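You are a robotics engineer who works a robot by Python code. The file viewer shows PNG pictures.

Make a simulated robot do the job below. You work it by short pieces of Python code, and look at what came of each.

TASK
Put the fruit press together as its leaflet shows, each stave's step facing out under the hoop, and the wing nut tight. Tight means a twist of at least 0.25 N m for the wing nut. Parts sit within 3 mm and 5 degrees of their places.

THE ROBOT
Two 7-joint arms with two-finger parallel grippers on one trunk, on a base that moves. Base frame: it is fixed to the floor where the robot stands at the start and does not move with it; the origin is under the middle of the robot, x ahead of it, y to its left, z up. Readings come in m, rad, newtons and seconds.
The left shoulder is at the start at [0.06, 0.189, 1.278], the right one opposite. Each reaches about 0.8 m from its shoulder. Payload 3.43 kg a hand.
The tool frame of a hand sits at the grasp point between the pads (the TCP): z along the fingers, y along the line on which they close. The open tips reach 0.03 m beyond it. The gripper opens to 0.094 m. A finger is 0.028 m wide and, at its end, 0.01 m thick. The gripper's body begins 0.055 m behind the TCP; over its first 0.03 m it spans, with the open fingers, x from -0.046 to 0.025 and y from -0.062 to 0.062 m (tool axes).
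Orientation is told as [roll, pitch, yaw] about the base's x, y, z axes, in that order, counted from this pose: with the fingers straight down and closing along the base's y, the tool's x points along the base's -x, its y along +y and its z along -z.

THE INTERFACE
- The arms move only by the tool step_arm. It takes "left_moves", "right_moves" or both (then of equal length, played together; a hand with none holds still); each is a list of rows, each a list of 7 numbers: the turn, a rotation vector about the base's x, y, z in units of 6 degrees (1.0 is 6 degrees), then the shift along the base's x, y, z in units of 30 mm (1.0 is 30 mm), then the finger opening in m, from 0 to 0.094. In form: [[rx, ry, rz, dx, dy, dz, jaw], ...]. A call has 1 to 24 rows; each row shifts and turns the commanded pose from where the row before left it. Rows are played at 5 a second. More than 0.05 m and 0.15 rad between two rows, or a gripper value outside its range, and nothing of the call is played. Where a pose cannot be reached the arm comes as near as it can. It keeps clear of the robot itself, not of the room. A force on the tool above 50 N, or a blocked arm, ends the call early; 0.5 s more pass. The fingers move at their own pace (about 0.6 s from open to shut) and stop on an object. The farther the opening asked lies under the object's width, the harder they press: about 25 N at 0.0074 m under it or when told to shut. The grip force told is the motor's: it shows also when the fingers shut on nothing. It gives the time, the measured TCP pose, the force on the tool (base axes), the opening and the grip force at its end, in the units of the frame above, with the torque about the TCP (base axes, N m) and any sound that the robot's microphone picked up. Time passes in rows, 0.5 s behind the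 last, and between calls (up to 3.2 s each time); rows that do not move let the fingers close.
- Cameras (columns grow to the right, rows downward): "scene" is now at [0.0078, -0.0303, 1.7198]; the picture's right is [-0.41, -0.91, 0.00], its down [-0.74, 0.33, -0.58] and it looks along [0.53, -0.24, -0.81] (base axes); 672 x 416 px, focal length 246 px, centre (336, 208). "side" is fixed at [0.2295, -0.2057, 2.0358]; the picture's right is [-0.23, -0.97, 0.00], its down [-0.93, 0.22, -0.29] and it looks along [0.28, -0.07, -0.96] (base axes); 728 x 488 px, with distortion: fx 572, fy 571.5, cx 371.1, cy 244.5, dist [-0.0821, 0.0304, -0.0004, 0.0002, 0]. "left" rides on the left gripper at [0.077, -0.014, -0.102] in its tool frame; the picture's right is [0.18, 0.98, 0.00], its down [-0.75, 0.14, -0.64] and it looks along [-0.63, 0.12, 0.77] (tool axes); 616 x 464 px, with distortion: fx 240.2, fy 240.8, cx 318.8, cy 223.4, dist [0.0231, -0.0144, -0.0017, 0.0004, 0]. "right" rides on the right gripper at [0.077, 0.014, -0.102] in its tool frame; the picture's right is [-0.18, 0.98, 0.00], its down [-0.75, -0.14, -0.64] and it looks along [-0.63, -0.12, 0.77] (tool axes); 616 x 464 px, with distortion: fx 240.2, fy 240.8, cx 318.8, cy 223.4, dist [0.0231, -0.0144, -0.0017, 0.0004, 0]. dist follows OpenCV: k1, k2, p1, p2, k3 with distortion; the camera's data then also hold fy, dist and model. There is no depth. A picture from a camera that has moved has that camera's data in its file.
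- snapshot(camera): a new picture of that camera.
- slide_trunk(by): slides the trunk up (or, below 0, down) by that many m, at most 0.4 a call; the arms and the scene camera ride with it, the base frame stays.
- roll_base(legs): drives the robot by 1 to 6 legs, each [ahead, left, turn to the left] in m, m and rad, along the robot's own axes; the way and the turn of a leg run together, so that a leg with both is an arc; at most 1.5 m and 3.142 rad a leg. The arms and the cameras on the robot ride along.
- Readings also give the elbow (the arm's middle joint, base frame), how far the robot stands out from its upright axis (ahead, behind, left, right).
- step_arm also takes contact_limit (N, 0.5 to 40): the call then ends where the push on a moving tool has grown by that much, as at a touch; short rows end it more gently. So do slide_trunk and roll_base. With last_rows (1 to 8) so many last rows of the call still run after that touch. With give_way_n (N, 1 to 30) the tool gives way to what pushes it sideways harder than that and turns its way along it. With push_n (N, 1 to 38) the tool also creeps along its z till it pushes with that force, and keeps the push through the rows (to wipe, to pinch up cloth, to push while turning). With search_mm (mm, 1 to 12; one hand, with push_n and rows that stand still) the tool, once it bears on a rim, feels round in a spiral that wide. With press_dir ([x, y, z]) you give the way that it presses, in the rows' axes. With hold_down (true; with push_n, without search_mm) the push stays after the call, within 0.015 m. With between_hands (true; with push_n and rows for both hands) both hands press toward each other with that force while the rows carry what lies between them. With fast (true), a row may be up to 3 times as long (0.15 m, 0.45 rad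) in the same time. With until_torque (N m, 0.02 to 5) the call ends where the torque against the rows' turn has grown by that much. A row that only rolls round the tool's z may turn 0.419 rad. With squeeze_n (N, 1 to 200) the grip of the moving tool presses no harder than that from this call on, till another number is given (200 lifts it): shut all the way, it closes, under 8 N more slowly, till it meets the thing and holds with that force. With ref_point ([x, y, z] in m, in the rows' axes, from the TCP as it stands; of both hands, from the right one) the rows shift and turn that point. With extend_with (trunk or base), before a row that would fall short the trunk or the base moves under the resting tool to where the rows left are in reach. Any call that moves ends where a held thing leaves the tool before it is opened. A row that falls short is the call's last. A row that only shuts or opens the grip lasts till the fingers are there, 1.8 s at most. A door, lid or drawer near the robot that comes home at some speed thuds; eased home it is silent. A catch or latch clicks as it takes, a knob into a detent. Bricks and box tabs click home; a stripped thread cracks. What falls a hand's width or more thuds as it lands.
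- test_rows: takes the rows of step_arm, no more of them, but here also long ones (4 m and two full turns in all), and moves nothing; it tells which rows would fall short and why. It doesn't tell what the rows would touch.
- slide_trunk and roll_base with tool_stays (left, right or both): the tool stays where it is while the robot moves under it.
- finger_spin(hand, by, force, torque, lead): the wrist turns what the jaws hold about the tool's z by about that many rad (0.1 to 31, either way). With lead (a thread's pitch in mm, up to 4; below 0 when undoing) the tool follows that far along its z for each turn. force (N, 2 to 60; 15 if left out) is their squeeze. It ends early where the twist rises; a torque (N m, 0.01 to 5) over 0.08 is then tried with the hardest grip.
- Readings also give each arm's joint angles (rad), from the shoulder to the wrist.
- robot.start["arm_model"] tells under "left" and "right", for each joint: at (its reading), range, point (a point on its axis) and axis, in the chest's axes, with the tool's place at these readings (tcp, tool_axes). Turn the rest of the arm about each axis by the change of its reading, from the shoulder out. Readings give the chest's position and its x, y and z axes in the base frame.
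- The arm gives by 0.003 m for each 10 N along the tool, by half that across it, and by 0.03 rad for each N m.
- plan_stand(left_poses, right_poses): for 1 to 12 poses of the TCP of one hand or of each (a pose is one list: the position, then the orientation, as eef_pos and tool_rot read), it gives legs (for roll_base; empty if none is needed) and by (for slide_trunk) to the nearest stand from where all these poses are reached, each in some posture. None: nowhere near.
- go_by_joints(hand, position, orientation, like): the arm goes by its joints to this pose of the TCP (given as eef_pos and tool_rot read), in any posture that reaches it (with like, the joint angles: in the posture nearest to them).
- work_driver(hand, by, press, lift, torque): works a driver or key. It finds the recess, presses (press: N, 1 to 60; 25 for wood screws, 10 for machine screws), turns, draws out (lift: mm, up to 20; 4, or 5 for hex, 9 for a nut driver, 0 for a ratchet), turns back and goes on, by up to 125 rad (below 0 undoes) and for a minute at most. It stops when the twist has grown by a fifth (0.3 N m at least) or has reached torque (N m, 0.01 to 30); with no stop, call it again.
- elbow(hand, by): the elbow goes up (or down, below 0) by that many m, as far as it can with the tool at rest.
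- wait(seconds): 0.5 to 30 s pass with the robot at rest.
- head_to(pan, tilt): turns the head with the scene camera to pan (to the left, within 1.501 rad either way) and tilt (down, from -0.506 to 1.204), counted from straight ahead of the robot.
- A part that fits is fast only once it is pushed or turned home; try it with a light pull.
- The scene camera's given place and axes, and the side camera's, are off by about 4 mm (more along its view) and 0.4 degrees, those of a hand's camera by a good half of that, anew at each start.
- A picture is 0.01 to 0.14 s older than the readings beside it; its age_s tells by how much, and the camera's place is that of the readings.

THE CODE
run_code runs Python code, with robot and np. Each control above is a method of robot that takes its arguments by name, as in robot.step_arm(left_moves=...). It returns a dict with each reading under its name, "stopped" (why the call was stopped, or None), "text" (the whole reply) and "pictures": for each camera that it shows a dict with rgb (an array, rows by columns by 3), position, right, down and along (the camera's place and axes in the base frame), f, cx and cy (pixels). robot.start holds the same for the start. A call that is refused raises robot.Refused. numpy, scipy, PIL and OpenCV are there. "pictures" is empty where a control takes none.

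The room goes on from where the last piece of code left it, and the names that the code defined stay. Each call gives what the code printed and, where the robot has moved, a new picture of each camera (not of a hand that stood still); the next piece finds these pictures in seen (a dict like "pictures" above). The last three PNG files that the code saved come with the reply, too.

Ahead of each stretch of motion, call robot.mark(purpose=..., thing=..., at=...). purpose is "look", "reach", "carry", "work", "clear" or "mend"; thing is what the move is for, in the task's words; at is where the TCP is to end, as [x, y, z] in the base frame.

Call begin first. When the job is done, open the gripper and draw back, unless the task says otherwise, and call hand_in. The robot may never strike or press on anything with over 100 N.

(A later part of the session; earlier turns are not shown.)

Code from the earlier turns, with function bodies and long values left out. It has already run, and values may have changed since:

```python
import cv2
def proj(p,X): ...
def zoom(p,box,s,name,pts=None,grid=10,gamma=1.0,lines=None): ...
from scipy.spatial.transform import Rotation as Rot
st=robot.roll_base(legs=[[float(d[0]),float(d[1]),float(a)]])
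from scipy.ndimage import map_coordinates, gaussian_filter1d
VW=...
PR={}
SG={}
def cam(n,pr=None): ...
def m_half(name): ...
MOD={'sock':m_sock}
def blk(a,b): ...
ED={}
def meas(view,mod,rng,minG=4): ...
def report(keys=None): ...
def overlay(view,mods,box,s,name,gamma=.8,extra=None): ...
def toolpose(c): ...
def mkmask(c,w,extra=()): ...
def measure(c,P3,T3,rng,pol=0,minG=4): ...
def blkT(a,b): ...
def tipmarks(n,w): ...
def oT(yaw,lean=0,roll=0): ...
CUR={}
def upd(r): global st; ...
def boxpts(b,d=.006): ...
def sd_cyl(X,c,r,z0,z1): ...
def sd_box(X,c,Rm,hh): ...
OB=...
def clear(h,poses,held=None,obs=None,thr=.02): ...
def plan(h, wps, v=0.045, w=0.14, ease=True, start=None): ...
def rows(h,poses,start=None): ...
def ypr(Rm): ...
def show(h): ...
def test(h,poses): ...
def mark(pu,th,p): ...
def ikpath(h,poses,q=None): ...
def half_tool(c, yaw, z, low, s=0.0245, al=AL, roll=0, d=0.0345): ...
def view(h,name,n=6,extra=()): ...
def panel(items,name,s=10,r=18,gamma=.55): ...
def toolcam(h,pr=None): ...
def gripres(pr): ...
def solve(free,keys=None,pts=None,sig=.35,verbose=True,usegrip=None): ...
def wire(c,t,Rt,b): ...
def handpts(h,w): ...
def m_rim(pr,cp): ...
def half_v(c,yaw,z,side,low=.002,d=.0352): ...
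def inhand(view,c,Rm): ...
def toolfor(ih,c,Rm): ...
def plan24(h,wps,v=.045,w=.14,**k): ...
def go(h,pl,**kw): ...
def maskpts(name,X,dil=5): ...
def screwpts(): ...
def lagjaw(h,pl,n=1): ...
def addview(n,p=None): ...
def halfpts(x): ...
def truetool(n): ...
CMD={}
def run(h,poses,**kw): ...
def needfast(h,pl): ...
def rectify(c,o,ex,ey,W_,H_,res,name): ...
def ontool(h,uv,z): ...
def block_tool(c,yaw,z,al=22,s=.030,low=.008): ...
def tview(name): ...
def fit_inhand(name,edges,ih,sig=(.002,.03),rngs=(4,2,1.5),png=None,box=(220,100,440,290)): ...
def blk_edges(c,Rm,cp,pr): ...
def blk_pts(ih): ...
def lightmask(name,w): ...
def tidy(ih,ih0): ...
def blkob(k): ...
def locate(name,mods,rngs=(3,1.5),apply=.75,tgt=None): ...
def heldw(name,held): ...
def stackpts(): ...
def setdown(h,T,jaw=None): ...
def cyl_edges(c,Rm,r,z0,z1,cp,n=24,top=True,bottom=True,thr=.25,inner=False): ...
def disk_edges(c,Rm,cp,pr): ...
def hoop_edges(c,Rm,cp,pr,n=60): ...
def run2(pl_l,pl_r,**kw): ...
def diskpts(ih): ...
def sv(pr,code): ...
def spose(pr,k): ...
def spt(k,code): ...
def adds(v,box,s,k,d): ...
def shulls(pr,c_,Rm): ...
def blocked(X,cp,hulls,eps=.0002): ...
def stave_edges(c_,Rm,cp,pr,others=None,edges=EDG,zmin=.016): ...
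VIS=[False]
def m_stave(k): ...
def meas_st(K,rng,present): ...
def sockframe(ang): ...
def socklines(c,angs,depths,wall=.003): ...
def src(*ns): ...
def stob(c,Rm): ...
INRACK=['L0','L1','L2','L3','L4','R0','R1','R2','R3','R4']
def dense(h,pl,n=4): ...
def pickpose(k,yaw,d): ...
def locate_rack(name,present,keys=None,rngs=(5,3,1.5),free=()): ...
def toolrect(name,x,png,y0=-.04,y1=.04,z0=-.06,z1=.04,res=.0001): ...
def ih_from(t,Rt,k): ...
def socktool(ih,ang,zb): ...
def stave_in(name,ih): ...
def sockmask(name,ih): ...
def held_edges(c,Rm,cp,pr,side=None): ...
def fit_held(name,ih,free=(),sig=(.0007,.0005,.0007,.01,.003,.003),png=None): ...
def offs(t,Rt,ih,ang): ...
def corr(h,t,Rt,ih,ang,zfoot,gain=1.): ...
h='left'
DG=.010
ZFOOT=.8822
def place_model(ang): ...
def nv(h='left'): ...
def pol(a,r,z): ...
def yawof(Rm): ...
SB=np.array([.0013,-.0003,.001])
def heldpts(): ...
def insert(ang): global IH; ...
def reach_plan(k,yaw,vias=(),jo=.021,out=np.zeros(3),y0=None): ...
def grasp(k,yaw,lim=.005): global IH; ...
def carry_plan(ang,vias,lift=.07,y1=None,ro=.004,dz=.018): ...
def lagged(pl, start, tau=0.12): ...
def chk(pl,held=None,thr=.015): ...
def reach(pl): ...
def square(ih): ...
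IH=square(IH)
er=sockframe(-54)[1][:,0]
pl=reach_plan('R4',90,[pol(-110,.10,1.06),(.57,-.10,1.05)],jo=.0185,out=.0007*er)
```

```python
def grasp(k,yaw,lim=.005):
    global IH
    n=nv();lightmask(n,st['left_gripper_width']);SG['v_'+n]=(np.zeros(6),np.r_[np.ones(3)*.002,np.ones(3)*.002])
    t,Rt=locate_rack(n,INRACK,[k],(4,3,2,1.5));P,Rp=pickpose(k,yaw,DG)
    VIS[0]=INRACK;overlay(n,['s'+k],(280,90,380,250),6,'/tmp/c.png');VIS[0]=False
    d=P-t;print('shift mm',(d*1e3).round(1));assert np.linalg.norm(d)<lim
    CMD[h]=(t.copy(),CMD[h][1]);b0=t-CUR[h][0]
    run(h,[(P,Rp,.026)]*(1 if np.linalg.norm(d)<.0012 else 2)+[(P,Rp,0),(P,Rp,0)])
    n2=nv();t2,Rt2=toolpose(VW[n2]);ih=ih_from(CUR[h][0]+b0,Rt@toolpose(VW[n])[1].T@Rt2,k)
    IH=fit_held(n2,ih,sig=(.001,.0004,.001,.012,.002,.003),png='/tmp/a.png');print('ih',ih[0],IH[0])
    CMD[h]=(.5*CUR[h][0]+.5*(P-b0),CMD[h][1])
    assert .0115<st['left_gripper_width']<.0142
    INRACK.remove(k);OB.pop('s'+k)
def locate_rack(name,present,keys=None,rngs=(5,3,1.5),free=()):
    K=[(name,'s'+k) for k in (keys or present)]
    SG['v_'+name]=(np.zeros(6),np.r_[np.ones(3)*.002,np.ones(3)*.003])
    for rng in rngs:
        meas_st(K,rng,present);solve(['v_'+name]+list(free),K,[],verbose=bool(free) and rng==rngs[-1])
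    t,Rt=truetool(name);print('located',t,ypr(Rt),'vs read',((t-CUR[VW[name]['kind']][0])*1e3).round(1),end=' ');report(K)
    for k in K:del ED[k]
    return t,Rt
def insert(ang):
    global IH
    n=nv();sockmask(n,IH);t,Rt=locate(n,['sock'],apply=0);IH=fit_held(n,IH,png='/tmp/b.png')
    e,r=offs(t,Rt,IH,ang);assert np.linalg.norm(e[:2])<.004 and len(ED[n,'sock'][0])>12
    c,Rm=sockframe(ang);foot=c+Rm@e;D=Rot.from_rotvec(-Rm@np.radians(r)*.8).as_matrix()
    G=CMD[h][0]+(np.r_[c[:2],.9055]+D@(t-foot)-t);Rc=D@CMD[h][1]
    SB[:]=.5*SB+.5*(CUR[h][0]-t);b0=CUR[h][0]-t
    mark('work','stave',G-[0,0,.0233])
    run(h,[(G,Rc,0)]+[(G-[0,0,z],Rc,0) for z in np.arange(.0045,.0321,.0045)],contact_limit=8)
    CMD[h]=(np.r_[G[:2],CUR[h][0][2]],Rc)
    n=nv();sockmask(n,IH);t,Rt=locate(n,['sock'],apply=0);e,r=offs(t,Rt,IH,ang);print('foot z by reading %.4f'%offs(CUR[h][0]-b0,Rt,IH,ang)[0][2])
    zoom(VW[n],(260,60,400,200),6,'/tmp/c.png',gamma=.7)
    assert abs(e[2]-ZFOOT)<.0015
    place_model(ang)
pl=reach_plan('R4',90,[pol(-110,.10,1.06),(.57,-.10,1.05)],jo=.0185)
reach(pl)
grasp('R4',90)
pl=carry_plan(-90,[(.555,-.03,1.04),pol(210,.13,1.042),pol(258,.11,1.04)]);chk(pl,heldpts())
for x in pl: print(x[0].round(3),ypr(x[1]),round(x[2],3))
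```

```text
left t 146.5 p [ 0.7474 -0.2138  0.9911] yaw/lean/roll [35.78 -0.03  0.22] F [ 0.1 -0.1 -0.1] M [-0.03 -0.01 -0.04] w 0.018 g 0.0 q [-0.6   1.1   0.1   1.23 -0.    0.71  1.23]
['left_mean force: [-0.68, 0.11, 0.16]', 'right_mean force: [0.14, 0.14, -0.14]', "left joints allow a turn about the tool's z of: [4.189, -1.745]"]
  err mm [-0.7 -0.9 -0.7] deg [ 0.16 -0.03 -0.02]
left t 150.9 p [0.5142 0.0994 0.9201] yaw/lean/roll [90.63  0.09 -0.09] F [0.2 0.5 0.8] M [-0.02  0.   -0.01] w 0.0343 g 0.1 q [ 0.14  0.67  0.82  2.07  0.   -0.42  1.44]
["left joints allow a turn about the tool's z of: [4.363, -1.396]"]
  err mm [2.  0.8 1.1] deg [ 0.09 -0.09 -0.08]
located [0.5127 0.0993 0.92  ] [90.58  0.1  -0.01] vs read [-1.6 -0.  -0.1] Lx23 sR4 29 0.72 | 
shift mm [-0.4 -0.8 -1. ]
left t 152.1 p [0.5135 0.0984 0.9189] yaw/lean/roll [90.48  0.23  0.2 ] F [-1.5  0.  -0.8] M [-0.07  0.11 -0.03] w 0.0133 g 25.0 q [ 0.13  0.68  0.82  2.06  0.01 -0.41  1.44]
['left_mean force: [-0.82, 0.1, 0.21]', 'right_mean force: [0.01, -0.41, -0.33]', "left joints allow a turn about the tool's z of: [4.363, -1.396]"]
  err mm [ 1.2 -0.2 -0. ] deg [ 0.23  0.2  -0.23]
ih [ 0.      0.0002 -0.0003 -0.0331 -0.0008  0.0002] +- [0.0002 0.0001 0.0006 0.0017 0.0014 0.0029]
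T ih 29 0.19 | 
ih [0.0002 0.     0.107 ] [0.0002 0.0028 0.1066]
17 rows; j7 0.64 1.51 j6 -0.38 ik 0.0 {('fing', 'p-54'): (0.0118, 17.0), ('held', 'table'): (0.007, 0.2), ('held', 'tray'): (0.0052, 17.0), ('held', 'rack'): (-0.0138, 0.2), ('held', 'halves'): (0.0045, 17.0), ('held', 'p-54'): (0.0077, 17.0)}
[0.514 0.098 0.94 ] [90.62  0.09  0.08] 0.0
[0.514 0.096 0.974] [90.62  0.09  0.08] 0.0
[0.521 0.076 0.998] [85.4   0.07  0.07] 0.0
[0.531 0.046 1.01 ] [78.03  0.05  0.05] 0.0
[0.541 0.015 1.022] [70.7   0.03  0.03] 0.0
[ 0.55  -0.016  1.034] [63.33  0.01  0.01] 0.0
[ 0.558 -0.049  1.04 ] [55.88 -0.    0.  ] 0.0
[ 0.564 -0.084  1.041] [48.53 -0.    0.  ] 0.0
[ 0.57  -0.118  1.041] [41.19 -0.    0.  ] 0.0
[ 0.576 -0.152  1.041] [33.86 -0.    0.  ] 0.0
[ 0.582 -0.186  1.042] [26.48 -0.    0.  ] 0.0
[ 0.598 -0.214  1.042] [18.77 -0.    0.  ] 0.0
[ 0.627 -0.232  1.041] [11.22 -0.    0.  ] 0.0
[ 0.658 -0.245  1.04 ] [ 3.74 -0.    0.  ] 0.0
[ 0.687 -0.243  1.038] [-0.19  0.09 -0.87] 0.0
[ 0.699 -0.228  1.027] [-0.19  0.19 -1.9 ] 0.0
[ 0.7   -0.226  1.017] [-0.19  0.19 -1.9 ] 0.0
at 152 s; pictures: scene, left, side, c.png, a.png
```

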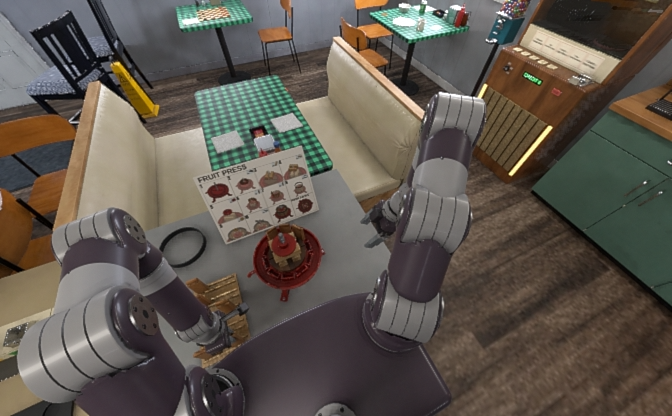

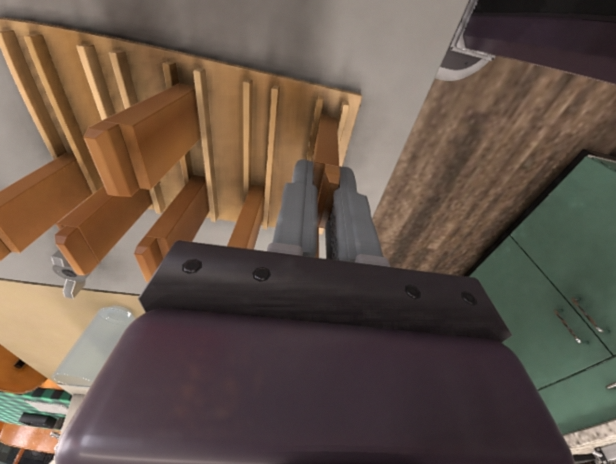

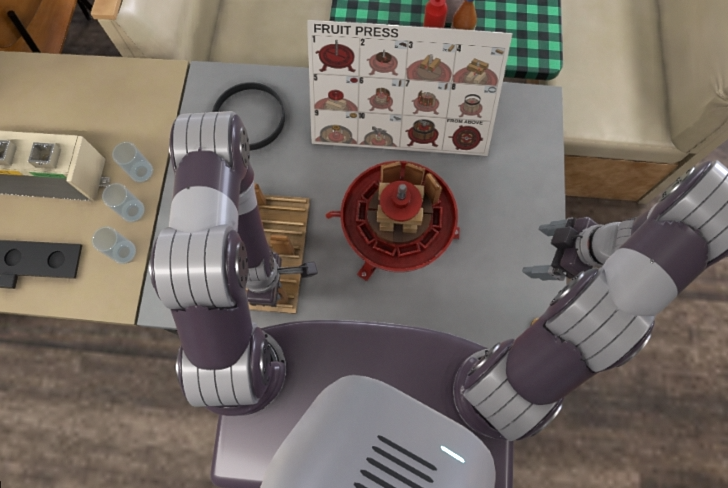

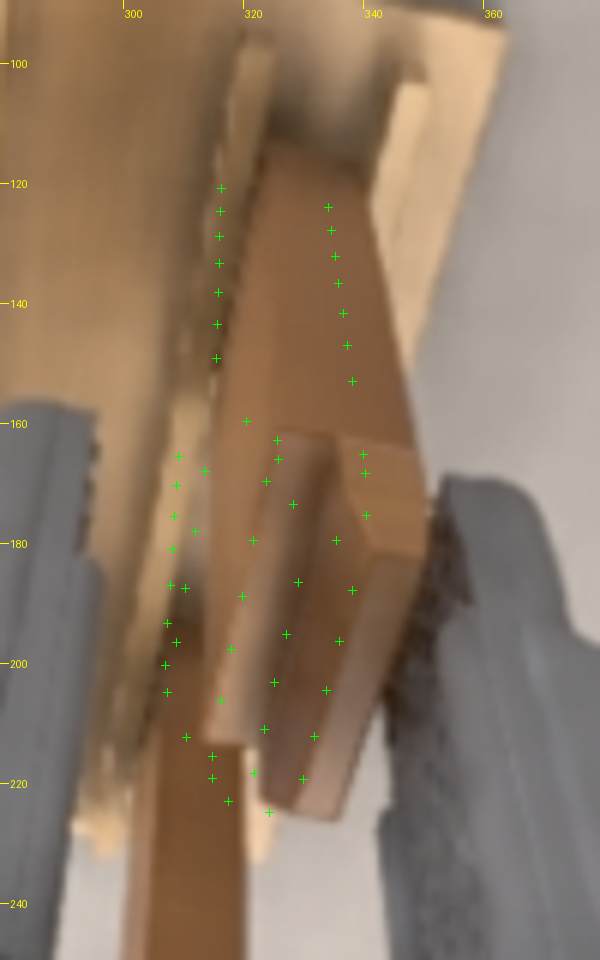

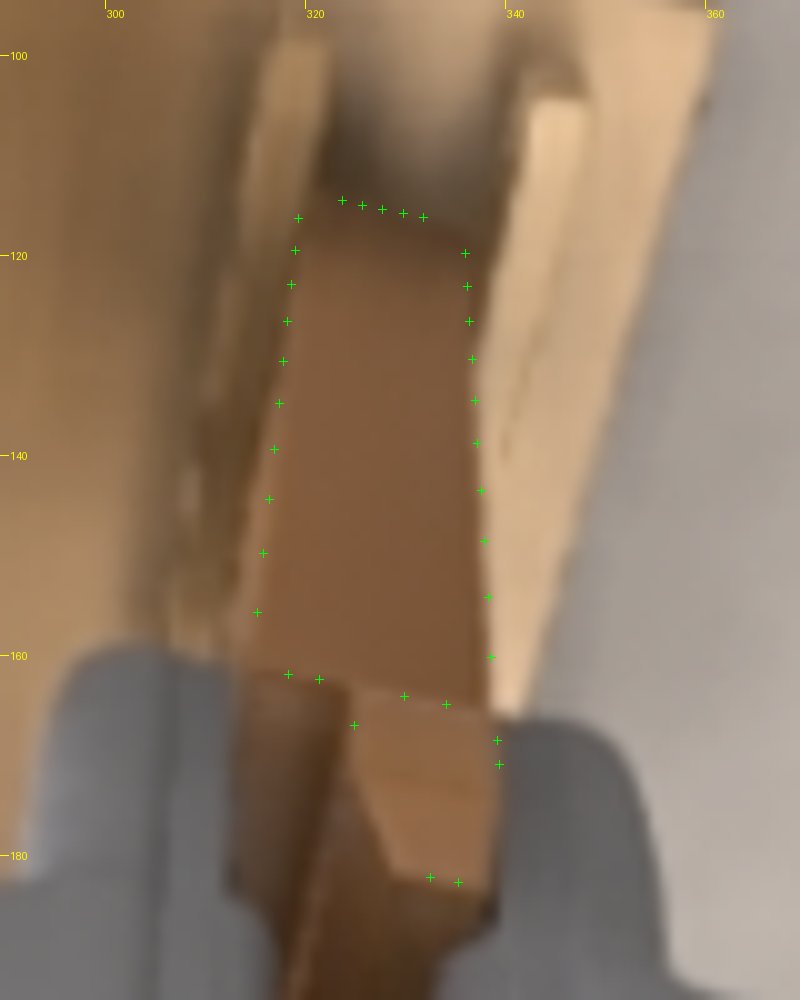

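```python
mark('carry','stave',pl[-1][0]);go(h,pl)
def insert(ang):
    global IH
    n=nv();sockmask(n,IH);t,Rt=locate(n,['sock'],apply=0)
    IH=fit_held(n,IH,sig=(.0007,.0005,.0007,.02,.003,.003));IH=fit_held(n,IH,sig=(.0005,.0005,.0005,.01,.002,.003),png='/tmp/b.png')
    e,r=offs(t,Rt,IH,ang);assert np.linalg.norm(e[:2])<.004 and len(ED[n,'sock'][0])>12
    c,Rm=sockframe(ang);foot=c+Rm@e;D=Rot.from_rotvec(-Rm@np.radians(r)*.8).as_matrix()
    G=CMD[h][0]+(np.r_[c[:2],.9055]+D@(t-foot)-t);Rc=D@CMD[h][1]
    SB[:]=.5*SB+.5*(CUR[h][0]-t);b0=CUR[h][0]-t
    mark('work','stave',G-[0,0,.0233])
    run(h,[(G,Rc,0)]+[(G-[0,0,z],Rc,0) for z in np.arange(.0045,.0321,.0045)],contact_limit=8)
    CMD[h]=(np.r_[G[:2],CUR[h][0][2]],Rc)
    n=nv();sockmask(n,IH);t,Rt=locate(n,['sock'],apply=0);e,r=offs(t,Rt,IH,ang);print('foot z by reading %.4f'%offs(CUR[h][0]-b0,Rt,IH,ang)[0][2])
    zoom(VW[n],(260,60,400,200),6,'/tmp/c.png',gamma=.7)
    assert abs(e[2]-ZFOOT)<.0015
    place_model(ang)
insert(-90)
VIS[0]=INRACK;overlay('Lx24',['s'+k for k in INRACK],(0,60,330,300),4,'/tmp/a.png');VIS[0]=False
```

```text
left t 156.6 p [ 0.6989 -0.2257  1.0164] yaw/lean/roll [-0.09  0.05 -2.13] F [-0.4 -0.2  0.2] M [ 0.02 -0.   -0.02] w 0.0132 g 25.3 q [-0.67  0.88  0.24  1.4   0.05  0.6   0.63]
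["left joints allow a turn about the tool's z of: [3.491, -2.269]"]
  err mm [-0.6  0.2 -0.5] deg [-0.23  0.14  0.1 ]
located [ 0.6981 -0.2248  1.015 ] [-0.12  0.02 -2.07] vs read [-0.8  1.  -1.4] Lx25 sock 53 0.24 | 
ih [ 0.0005 -0.0002 -0.0007  0.0067 -0.0013 -0.0006] +- [0.0002 0.0001 0.0005 0.0015 0.0016 0.003 ]
T ih 33 0.13 | 
ih [ 0.0001 -0.     -0.0005 -0.0001  0.0002 -0.0005] +- [0.0002 0.0001 0.0004 0.0014 0.0012 0.0029]
T ih 33 0.10 | 
foot radial,tang mm [ 0.73 -0.97] z 0.9082 rot [-0.11 -0.56  0.13]
left t 158.8 p [ 0.6986 -0.2273  0.9905] yaw/lean/roll [-0.12  0.37 -1.48] F [0.6 0.3 0.2] M [ 0.03 -0.01 -0.01] w 0.0132 g 25.2 q [-0.67  0.94  0.25  1.36  0.03  0.57  0.65]
STOPPED stopped in row 8 (left hand): the force on the tool changed by as much as was asked; the commanded pose now lies on the row's line, as far along as the tool got
["left joints allow a turn about the tool's z of: [3.665, -2.269]", "stopped in row 8 (left hand): the force on the tool changed by as much as was asked; the commanded pose now lies on the row's line, as far along as the tool got"]
located [ 0.6982 -0.2251  0.9897] [-0.15  0.37 -1.44] vs read [-0.4  2.1 -0.9] Lx26 sock 52 0.28 | 
foot radial,tang mm [-0.08 -0.22] z 0.8829 rot [0.24 0.08 0.11]
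foot radial,tang mm [ 1.09 -0.66] z 0.8824 rot [0.24 0.08 0.11]
foot z by reading 0.8824
at 159 s; pictures: scene, left, side, b.png, c.png, a.png
```

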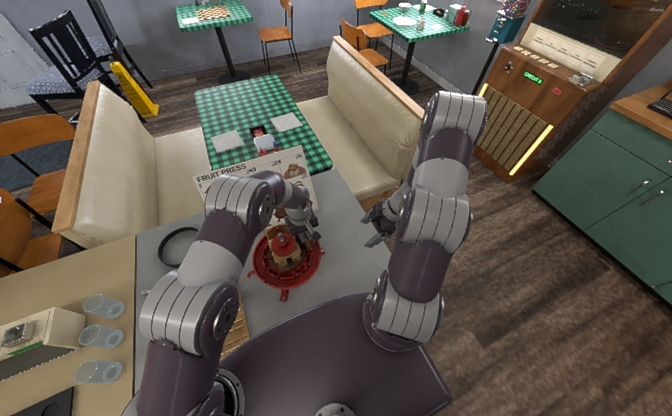

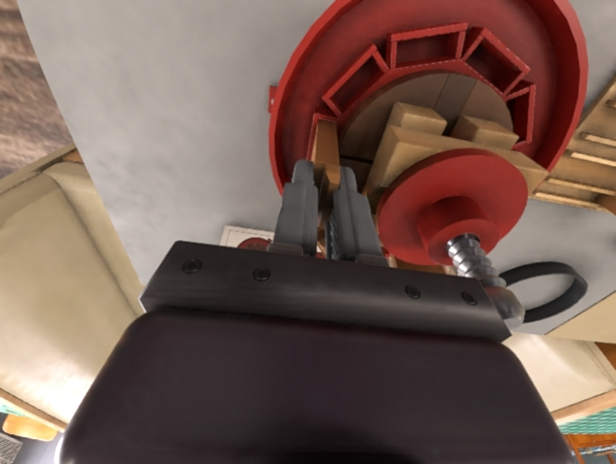

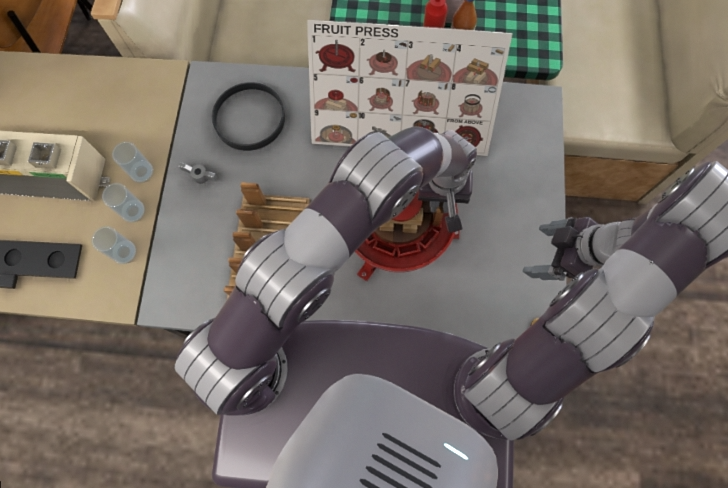

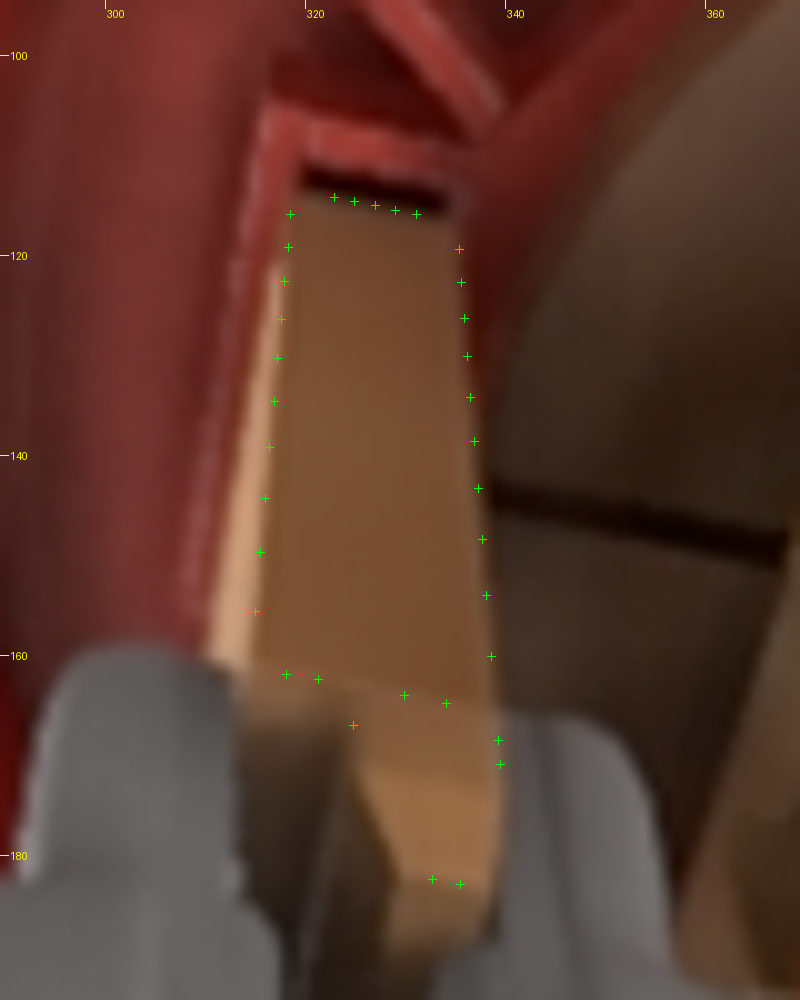

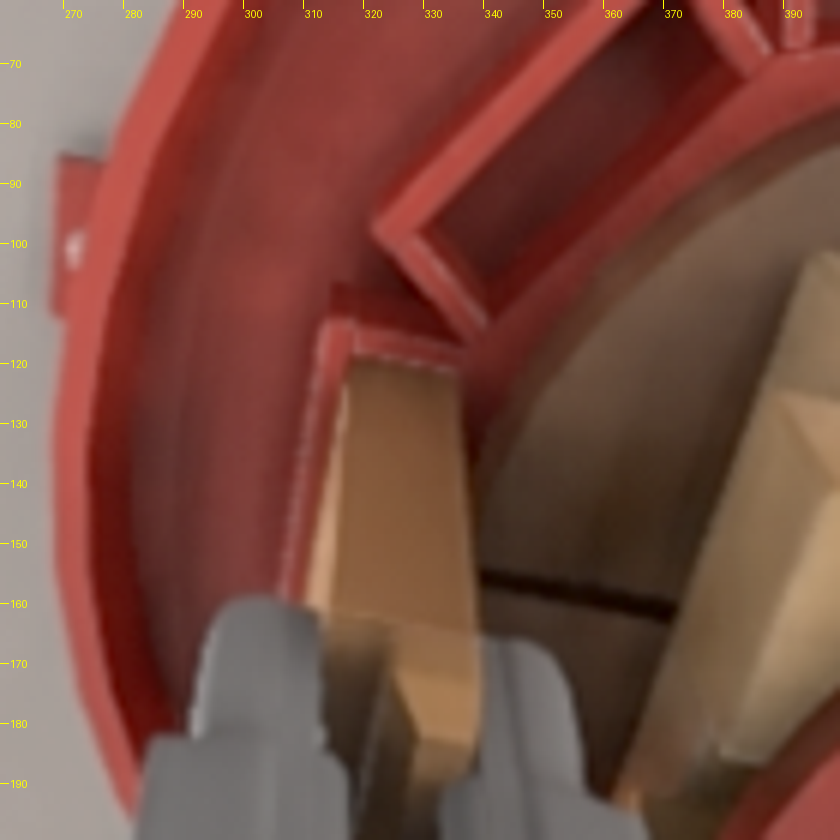

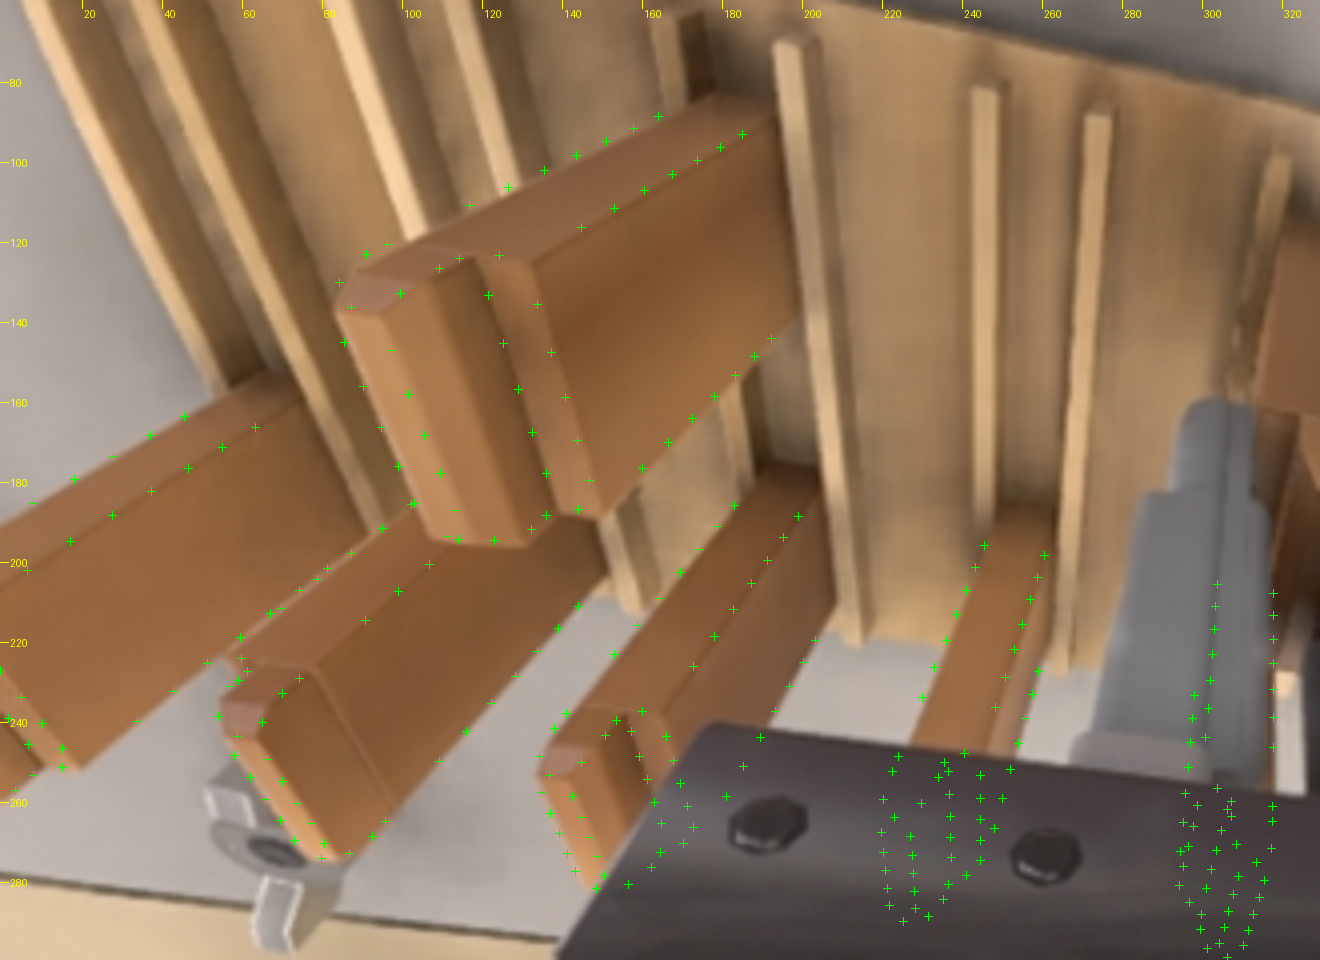

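```python
def coarse(name,k,present):
    c=cam(name);VIS[0]=present;P_,T_,_,vis=MOD['s'+k](PR,c['position']);VIS[0]=False
    P_,T_=P_[vis],T_[vis];img=np.stack([cv2.GaussianBlur(c['rgbf'][...,i],(0,0),.7) for i in range(3)],-1);best=[]
    for du in np.arange(-.007,.0071,.0005):
        for dv in np.arange(-.004,.0041,.001):
            X=P_+[du,dv,0];uv=proj(c,X);t_=proj(c,X+1e-4*T_)-uv;t_/=np.linalg.norm(t_,axis=1,keepdims=True)+1e-12;n=np.c_[-t_[:,1],t_[:,0]]
            S=lambda q:np.stack([map_coordinates(img[...,i],[q[:,1],q[:,0]],order=1,mode='nearest') for i in range(3)],-1)
            g=np.linalg.norm(S(uv+n)-S(uv-n),axis=1);ok=~c['mask'][uv[:,1].round().astype(int).clip(0,463),uv[:,0].round().astype(int).clip(0,615)]
            best.append((np.sum(np.minimum(g,30)*ok)/len(g),du,dv))
    best.sort(reverse=True);print('coarse',np.round(best[0],4),'next far',[np.round(b,4) for b in best if abs(b[1]-best[0][1])>.0016][0]);return np.array(best[0][1:])
PR['v_Lx23'][:]=0;coarse('Lx23','R4',INRACK+['R4']);PR['v_Lx19'][:]=0;coarse('Lx19','R3',INRACK+['R4','R3']);PR['v_Lx15'][:]=0;coarse('Lx15','R1',INRACK+['R4','R3','R1'])
def grasp(k,yaw,lim=.007):
    global IH
    n=nv();lightmask(n,st['left_gripper_width'])
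    PR['s'+k][:2]+=coarse(n,k,INRACK)
    t,Rt=locate_rack(n,INRACK,[k],(2,1.5,1.2));P,Rp=pickpose(k,yaw,DG)
    VIS[0]=INRACK;overlay(n,['s'+k],(280,90,380,250),6,'/tmp/c.png');VIS[0]=False
    d=P-t;print('shift mm',(d*1e3).round(1));assert np.linalg.norm(d)<lim
    CMD[h]=(t.copy(),CMD[h][1]);b0=t-CUR[h][0]
    run(h,[(P,Rp,.028)]*(1 if np.linalg.norm(d)<.0012 else 2)+[(P,Rp,0),(P,Rp,0)])
    n2=nv();t2,Rt2=toolpose(VW[n2]);ih=ih_from(CUR[h][0]+b0,Rt@toolpose(VW[n])[1].T@Rt2,k)
    IH=fit_held(n2,ih,sig=(.001,.0004,.001,.012,.002,.003),png='/tmp/a.png');print('ih',ih[0],IH[0])
    CMD[h]=(.5*CUR[h][0]+.5*(P-b0),CMD[h][1])
    assert .0115<st['left_gripper_width']<.0142
    INRACK.remove(k);OB.pop('s'+k)
for k in ['L2','L3','L4','R2']:PR['s'+k][0]-=.0015
pl=reach_plan('L1',-90,[(.685,-.195,1.10),(.68,-.07,1.10)]);chk(pl,thr=.025)
for x in pl: print(x[0].round(3),ypr(x[1]),round(x[2],3))
print('test:',robot.test_rows(left_moves=rows(h,pl,CMD[h]))['text'])
```

```text
coarse [19.8237 -0.0035  0.    ] next far [16.8685 -0.0015 -0.004 ]
coarse [21.3764 -0.0025 -0.001 ] next far [16.0779 -0.0005 -0.004 ]
coarse [23.6342 -0.001  -0.001 ] next far [15.9143  0.0065  0.002 ]
18 rows; j7 -1.88 0.65 j6 0.16 ik 0.0 {('fing', 'screw'): (0.0181, 6.0), ('fing', 'b3'): (0.0147, 1.0), ('fing', 'b4'): (0.0138, 1.0), ('fing', 'disk'): (0.0126, 1.0), ('fing', 'sL0'): (0.0156, 18.0), ('fing', 'sL1'): (0.0099, 17.2), ('fing', 'sL2'): (0.0157, 18.0), ('fing', 'p-54'): (0.0102, 1.0), ('fing', 'p-90'): (0.0013, 0.2), ('body', 'screw'): (0.0204, 1.0)}
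[ 0.7   -0.226  0.991] [-0.26  0.22 -1.55] 0.021
[ 0.7   -0.226  1.007] [-0.26  0.22 -1.55] 0.021
[ 0.7   -0.226  1.031] [-0.26  0.22 -1.55] 0.021
[ 0.698 -0.222  1.053] [-1.23  0.22 -1.42] 0.021
[ 0.689 -0.201  1.085] [-9.5   0.09 -0.39] 0.021
[ 0.684 -0.167  1.099] [-17.82  -0.     0.  ] 0.022
[ 0.682 -0.127  1.1  ] [-26.22  -0.     0.  ] 0.024
[ 0.681 -0.087  1.098] [-34.38  -0.     0.  ] 0.025
[ 0.68  -0.047  1.091] [-42.6  -0.    0. ] 0.026
[ 0.679 -0.008  1.079] [-50.75  -0.     0.  ] 0.027
[0.679 0.03  1.065] [-58.88  -0.     0.  ] 0.028
[0.679 0.068 1.052] [-67.  -0.   0.] 0.029
[0.679 0.107 1.039] [-75.12  -0.     0.  ] 0.031
[0.678 0.145 1.025] [-83.27  -0.     0.  ] 0.032
[0.678 0.172 0.999] [-90.12  -0.     0.  ] 0.033
[0.678 0.177 0.96 ] [-90.12  -0.     0.  ] 0.034
[0.678 0.177 0.931] [-90.12  -0.     0.  ] 0.034
[0.678 0.177 0.919] [-90.12  -0.     0.  ] 0.034
test: every row is in reach
at 159 s; pictures: scene, side
```

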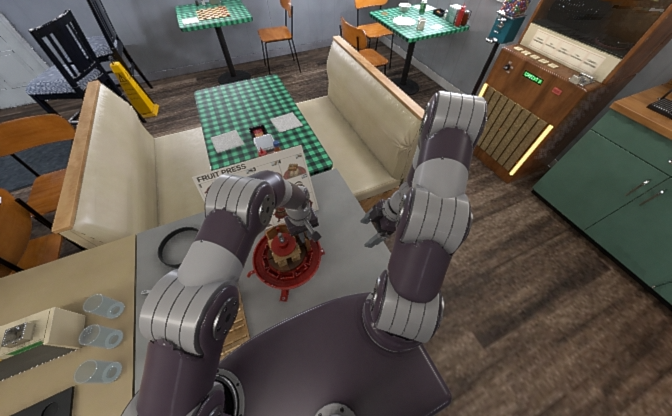

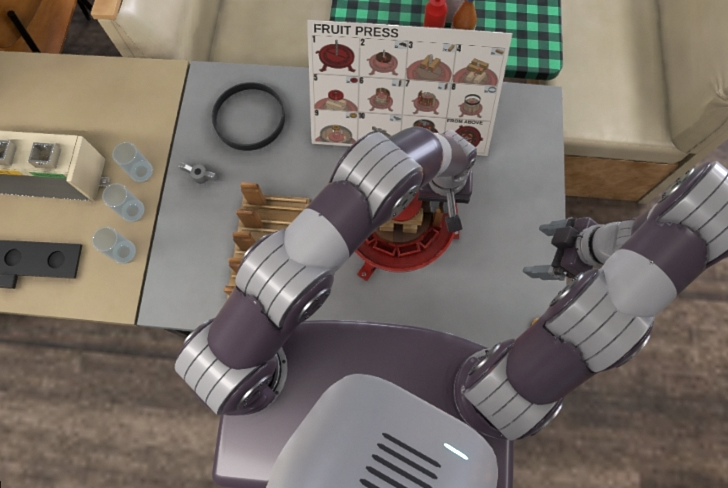

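```python
reach(pl)
grasp('L1',-90)
pl=carry_plan(54,[(.69,.075,1.035),pol(66,.135,1.04)]);chk(pl,heldpts(),thr=.025)
for x in pl: print(x[0].round(3),ypr(x[1]),round(x[2],3))
```

```text
left t 159.5 p [ 0.6981 -0.2251  0.9904] yaw/lean/roll [-0.22  0.27 -1.44] F [-0.4 -0.   0.6] M [-0.04  0.02  0.  ] w 0.0208 g 0.0 q [-0.67  0.94  0.25  1.36  0.03  0.57  0.65]
['left_mean force: [0.44, -0.17, 0.11]', 'right_mean force: [-0.4, -0.02, -0.08]', "left joints allow a turn about the tool's z of: [3.665, -2.269]"]
  err mm [-2.   0.8 -0.2] deg [ 0.1  -0.05  0.05]
left t 163.4 p [0.6756 0.1769 0.9176] yaw/lean/roll [-89.91  -0.16  -0.21] F [ 0.2 -0.5  0.2] M [ 0.02 -0.    0.02] w 0.0341 g 0.0 q [ 0.3   0.84  0.52  1.62 -0.02  0.16 -1.84]
["left joints allow a turn about the tool's z of: [1.047, -4.887]"]
  err mm [-2.3 -0.5 -1.4] deg [0.16 0.21 0.21]
coarse [25.4469 -0.0005 -0.001 ] next far [17.6314 -0.007  -0.003 ]
located [0.6758 0.1762 0.9174] [-89.89  -0.12  -0.23] vs read [ 0.2 -0.7 -0.1] Lx27 sL1 49 0.16 | 
shift mm [1.6 0.2 1.5]
left t 164.6 p [0.6772 0.1771 0.9202] yaw/lean/roll [-89.99   0.01   0.18] F [ 0.1 -0.4  0.3] M [ 0.   -0.01  0.03] w 0.013 g 25.1 q [ 0.3   0.83  0.52  1.62  0.01  0.16 -1.87]
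['left_mean force: [0.15, -0.09, 0.01]', 'right_mean force: [0.17, -0.19, -0.39]', "left joints allow a turn about the tool's z of: [1.047, -4.887]"]
  err mm [-0.2  0.6  1.2] deg [-0.01 -0.18  0.14]
ih [-0.0002  0.0002 -0.0002  0.0064 -0.0017 -0.0004] +- [0.0002 0.0001 0.0005 0.0017 0.0014 0.0029]
T ih 32 0.09 | 
ih [0.0002 0.     0.1082] [-0.0002 -0.0004  0.108 ]
13 rows; j7 -1.86 -0.25 j6 0.19 ik 0.0 {('fing', 'b3'): (0.0189, 13.0), ('fing', 'disk'): (0.0221, 13.0), ('fing', 'p18'): (0.0122, 13.0), ('held', 'table'): (0.0069, 0.2), ('held', 'tray'): (0.0056, 13.0), ('held', 'rack'): (-0.0135, 0.2), ('held', 'halves'): (0.0035, 13.0), ('held', 'b1'): (0.0148, 13.0), ('held', 'b3'): (0.0126, 13.0), ('held', 'p18'): (0.0072, 13.0)}
[0.677 0.177 0.939] [-90.07   0.     0.07] 0.0
[0.677 0.176 0.972] [-90.07   0.     0.07] 0.0
[0.679 0.16  0.996] [-85.86   0.01   0.06] 0.0
[0.683 0.132 1.01 ] [-78.51   0.01   0.04] 0.0
[0.686 0.104 1.022] [-71.17   0.     0.02] 0.0
[0.694 0.076 1.032] [-63.82   0.     0.  ] 0.0
[0.707 0.049 1.036] [-56.47  -0.     0.  ] 0.0
[0.724 0.023 1.038] [-49.13  -0.     0.  ] 0.0
[ 0.74  -0.004  1.039] [-41.78  -0.     0.  ] 0.0
[ 0.75  -0.031  1.039] [-36.22  -0.01   0.05] 0.0
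[ 0.75  -0.064  1.038] [-36.22  -0.03   0.26] 0.0
[ 0.747 -0.083  1.028] [-36.22  -0.05   0.36] 0.0
[ 0.746 -0.085  1.019] [-36.22  -0.05   0.36] 0.0
at 165 s; pictures: scene, left, side, c.png, a.png
```

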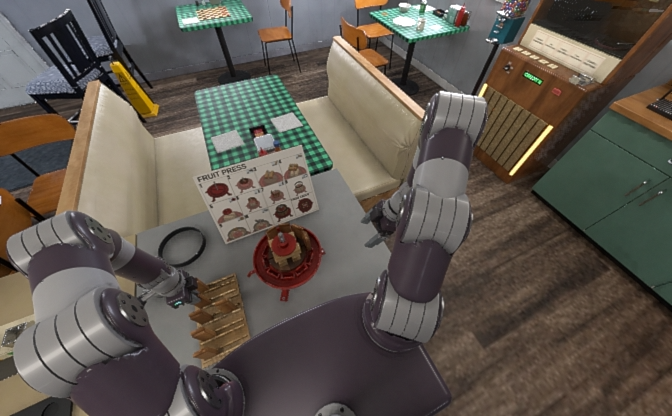

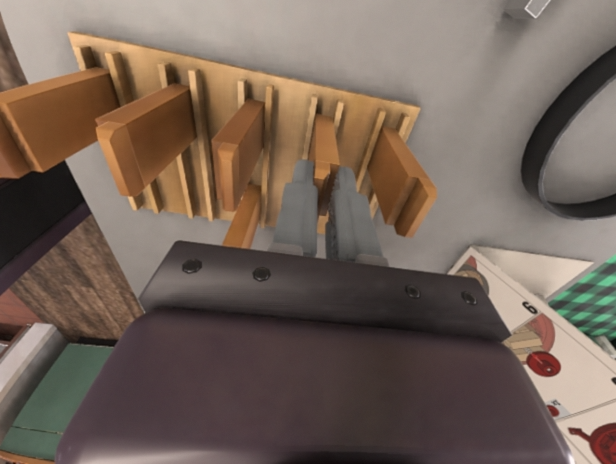

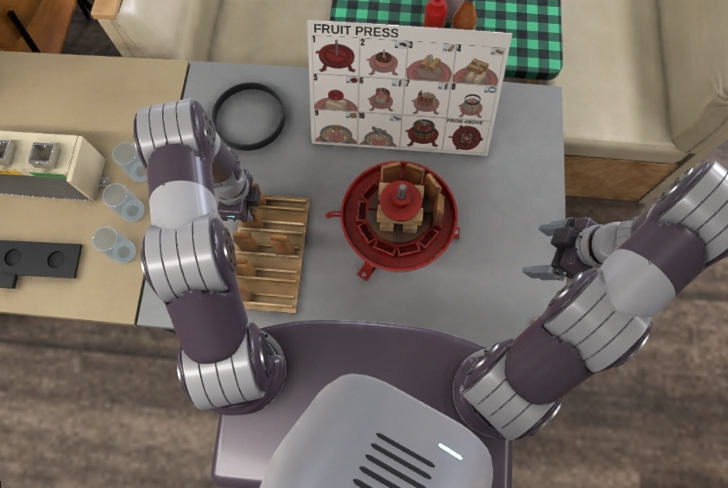

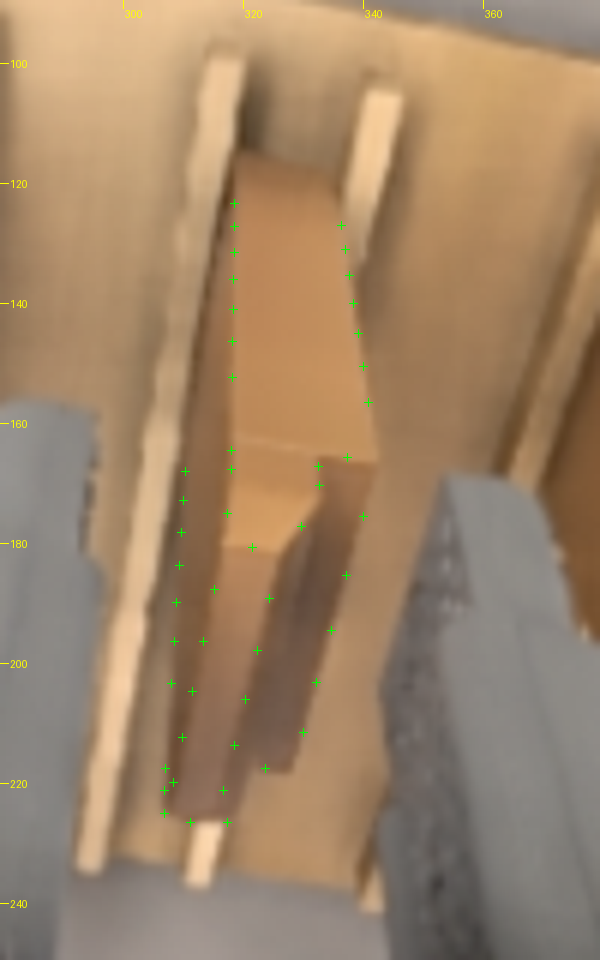

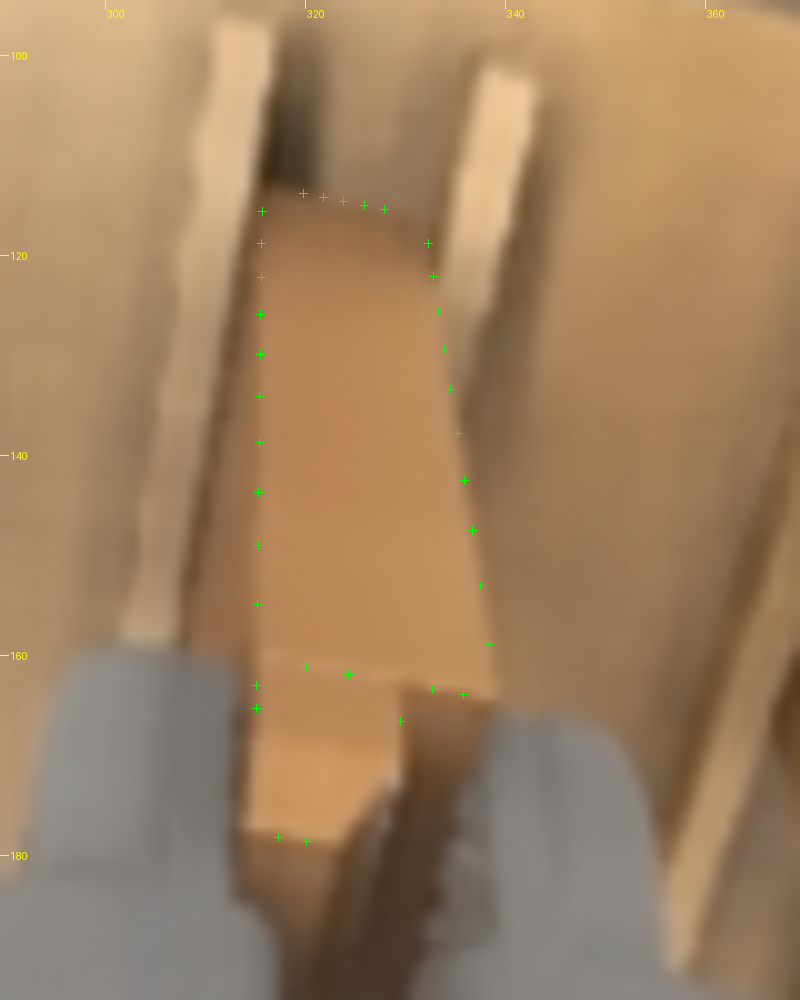

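```python
mark('carry','stave',pl[-1][0]);go(h,pl)
insert(54)
er=sockframe(54)[1][:,0]
pl=reach_plan('L4',-90,[],jo=.0185,out=.0006*er);chk(pl)
for x in pl: print(x[0].round(3),ypr(x[1]),round(x[2],3))
print(ikpath(h,pl).round(2)[-8:])
print('test:',robot.test_rows(left_moves=rows(h,pl,CMD[h]))['text'])
```

```text
left t 167.6 p [ 0.7481 -0.0854  1.0196] yaw/lean/roll [-36.36  -0.06   0.31] F [ 0.4 -0.5 -0.3] M [ 0.03 -0.05  0.03] w 0.013 g 25.2 q [-0.36  0.77  0.33  1.46 -0.01  0.57 -0.26]
["left joints allow a turn about the tool's z of: [2.618, -3.142]"]
  err mm [ 2.2 -0.5  1. ] deg [-0.04  0.04 -0.14]
located [ 0.7469 -0.0862  1.0178] [-36.38  -0.1    0.29] vs read [-1.2 -0.8 -1.8] Lx29 sock 26 0.11 | 
ih [ 0.0002  0.     -0.0003  0.0054 -0.0001 -0.0004] +- [0.0002 0.0001 0.0005 0.0016 0.0014 0.0029]
T ih 34 0.09 | 
ih [ 0.0001 -0.     -0.0001  0.     -0.0002 -0.0003] +- [0.0002 0.0001 0.0004 0.0015 0.0012 0.0029]
T ih 34 0.08 | 
foot radial,tang mm [-1.24 -2.66] z 0.9089 rot [ 0.03  0.39 -0.12]
left t 169.8 p [ 0.7472 -0.0824  0.9928] yaw/lean/roll [-35.87  -0.3    0.52] F [-0.  -0.6  0.6] M [-0.11  0.01 -0.05] w 0.0129 g 24.8 q [-0.36  0.83  0.35  1.44 -0.02  0.52 -0.25]
STOPPED stopped in row 8 (left hand): the force on the tool changed by as much as was asked; the commanded pose now lies on the row's line, as far along as the tool got
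["left joints allow a turn about the tool's z of: [2.618, -3.142]", "stopped in row 8 (left hand): the force on the tool changed by as much as was asked; the commanded pose now lies on the row's line, as far along as the tool got"]
located [ 0.7456 -0.083   0.992 ] [-35.87  -0.33   0.58] vs read [-1.7 -0.6 -0.8] Lx30 sock 36 0.21 | 
foot radial,tang mm [1.06 0.68] z 0.8831 rot [0.27 0.09 0.39]
foot radial,tang mm [1.16 0.21] z 0.8821 rot [0.27 0.09 0.39]
foot z by reading 0.8821
16 rows; j7 -1.75 -0.25 j6 -0.01 ik 0.0 {('fing', 'b3'): (0.0018, 1.0), ('fing', 'sL4'): (0.0084, 14.8), ('fing', 'p18'): (0.0114, 0.2), ('fing', 'p54'): (-0.0003, 0.2)}
[ 0.745 -0.082  0.993] [-36.18  -0.02   0.65] 0.018
[ 0.745 -0.082  1.009] [-36.18  -0.02   0.65] 0.018
[ 0.745 -0.082  1.033] [-36.18  -0.02   0.65] 0.018
[ 0.739 -0.075  1.049] [-37.48  -0.03   0.64] 0.018
[ 0.713 -0.047  1.046] [-43.59  -0.06   0.57] 0.019
[ 0.687 -0.018  1.042] [-49.51  -0.08   0.5 ] 0.021
[0.661 0.01  1.038] [-55.43  -0.09   0.42] 0.022
[0.636 0.039 1.034] [-61.35  -0.09   0.35] 0.024
[0.61  0.067 1.03 ] [-67.27  -0.09   0.27] 0.026
[0.584 0.096 1.026] [-73.19  -0.08   0.2 ] 0.027
[0.558 0.124 1.022] [-79.11  -0.06   0.13] 0.029
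[0.532 0.153 1.017] [-85.05  -0.03   0.06] 0.031
[0.512 0.175 0.996] [-90.28  -0.     0.  ] 0.033
[0.509 0.178 0.958] [-90.28  -0.     0.  ] 0.034
[0.509 0.178 0.931] [-90.28  -0.     0.  ] 0.034
[0.509 0.178 0.919] [-90.28  -0.     0.  ] 0.034
[[-0.02  0.34  0.58  2.06 -0.02  0.14 -1.14  0.  ]
 [ 0.1   0.31  0.62  2.13 -0.01  0.07 -1.36  0.  ]
 [ 0.23  0.3   0.64  2.2  -0.13 -0.   -1.47  0.  ]
 [ 0.39  0.18  0.82  2.14 -0.25 -0.01 -1.61  0.  ]
 [ 0.52  0.09  1.07  1.99 -0.36 -0.   -1.73  0.  ]
 [ 0.54  0.06  1.33  1.76 -0.37 -0.   -1.75  0.  ]
 [ 0.54  0.08  1.48  1.59 -0.36 -0.   -1.75  0.  ]
 [ 0.54  0.1   1.53  1.52 -0.36 -0.   -1.75  0.  ]]
test: every row is in reach
at 170 s; pictures: scene, left, side, b.png, c.png
```

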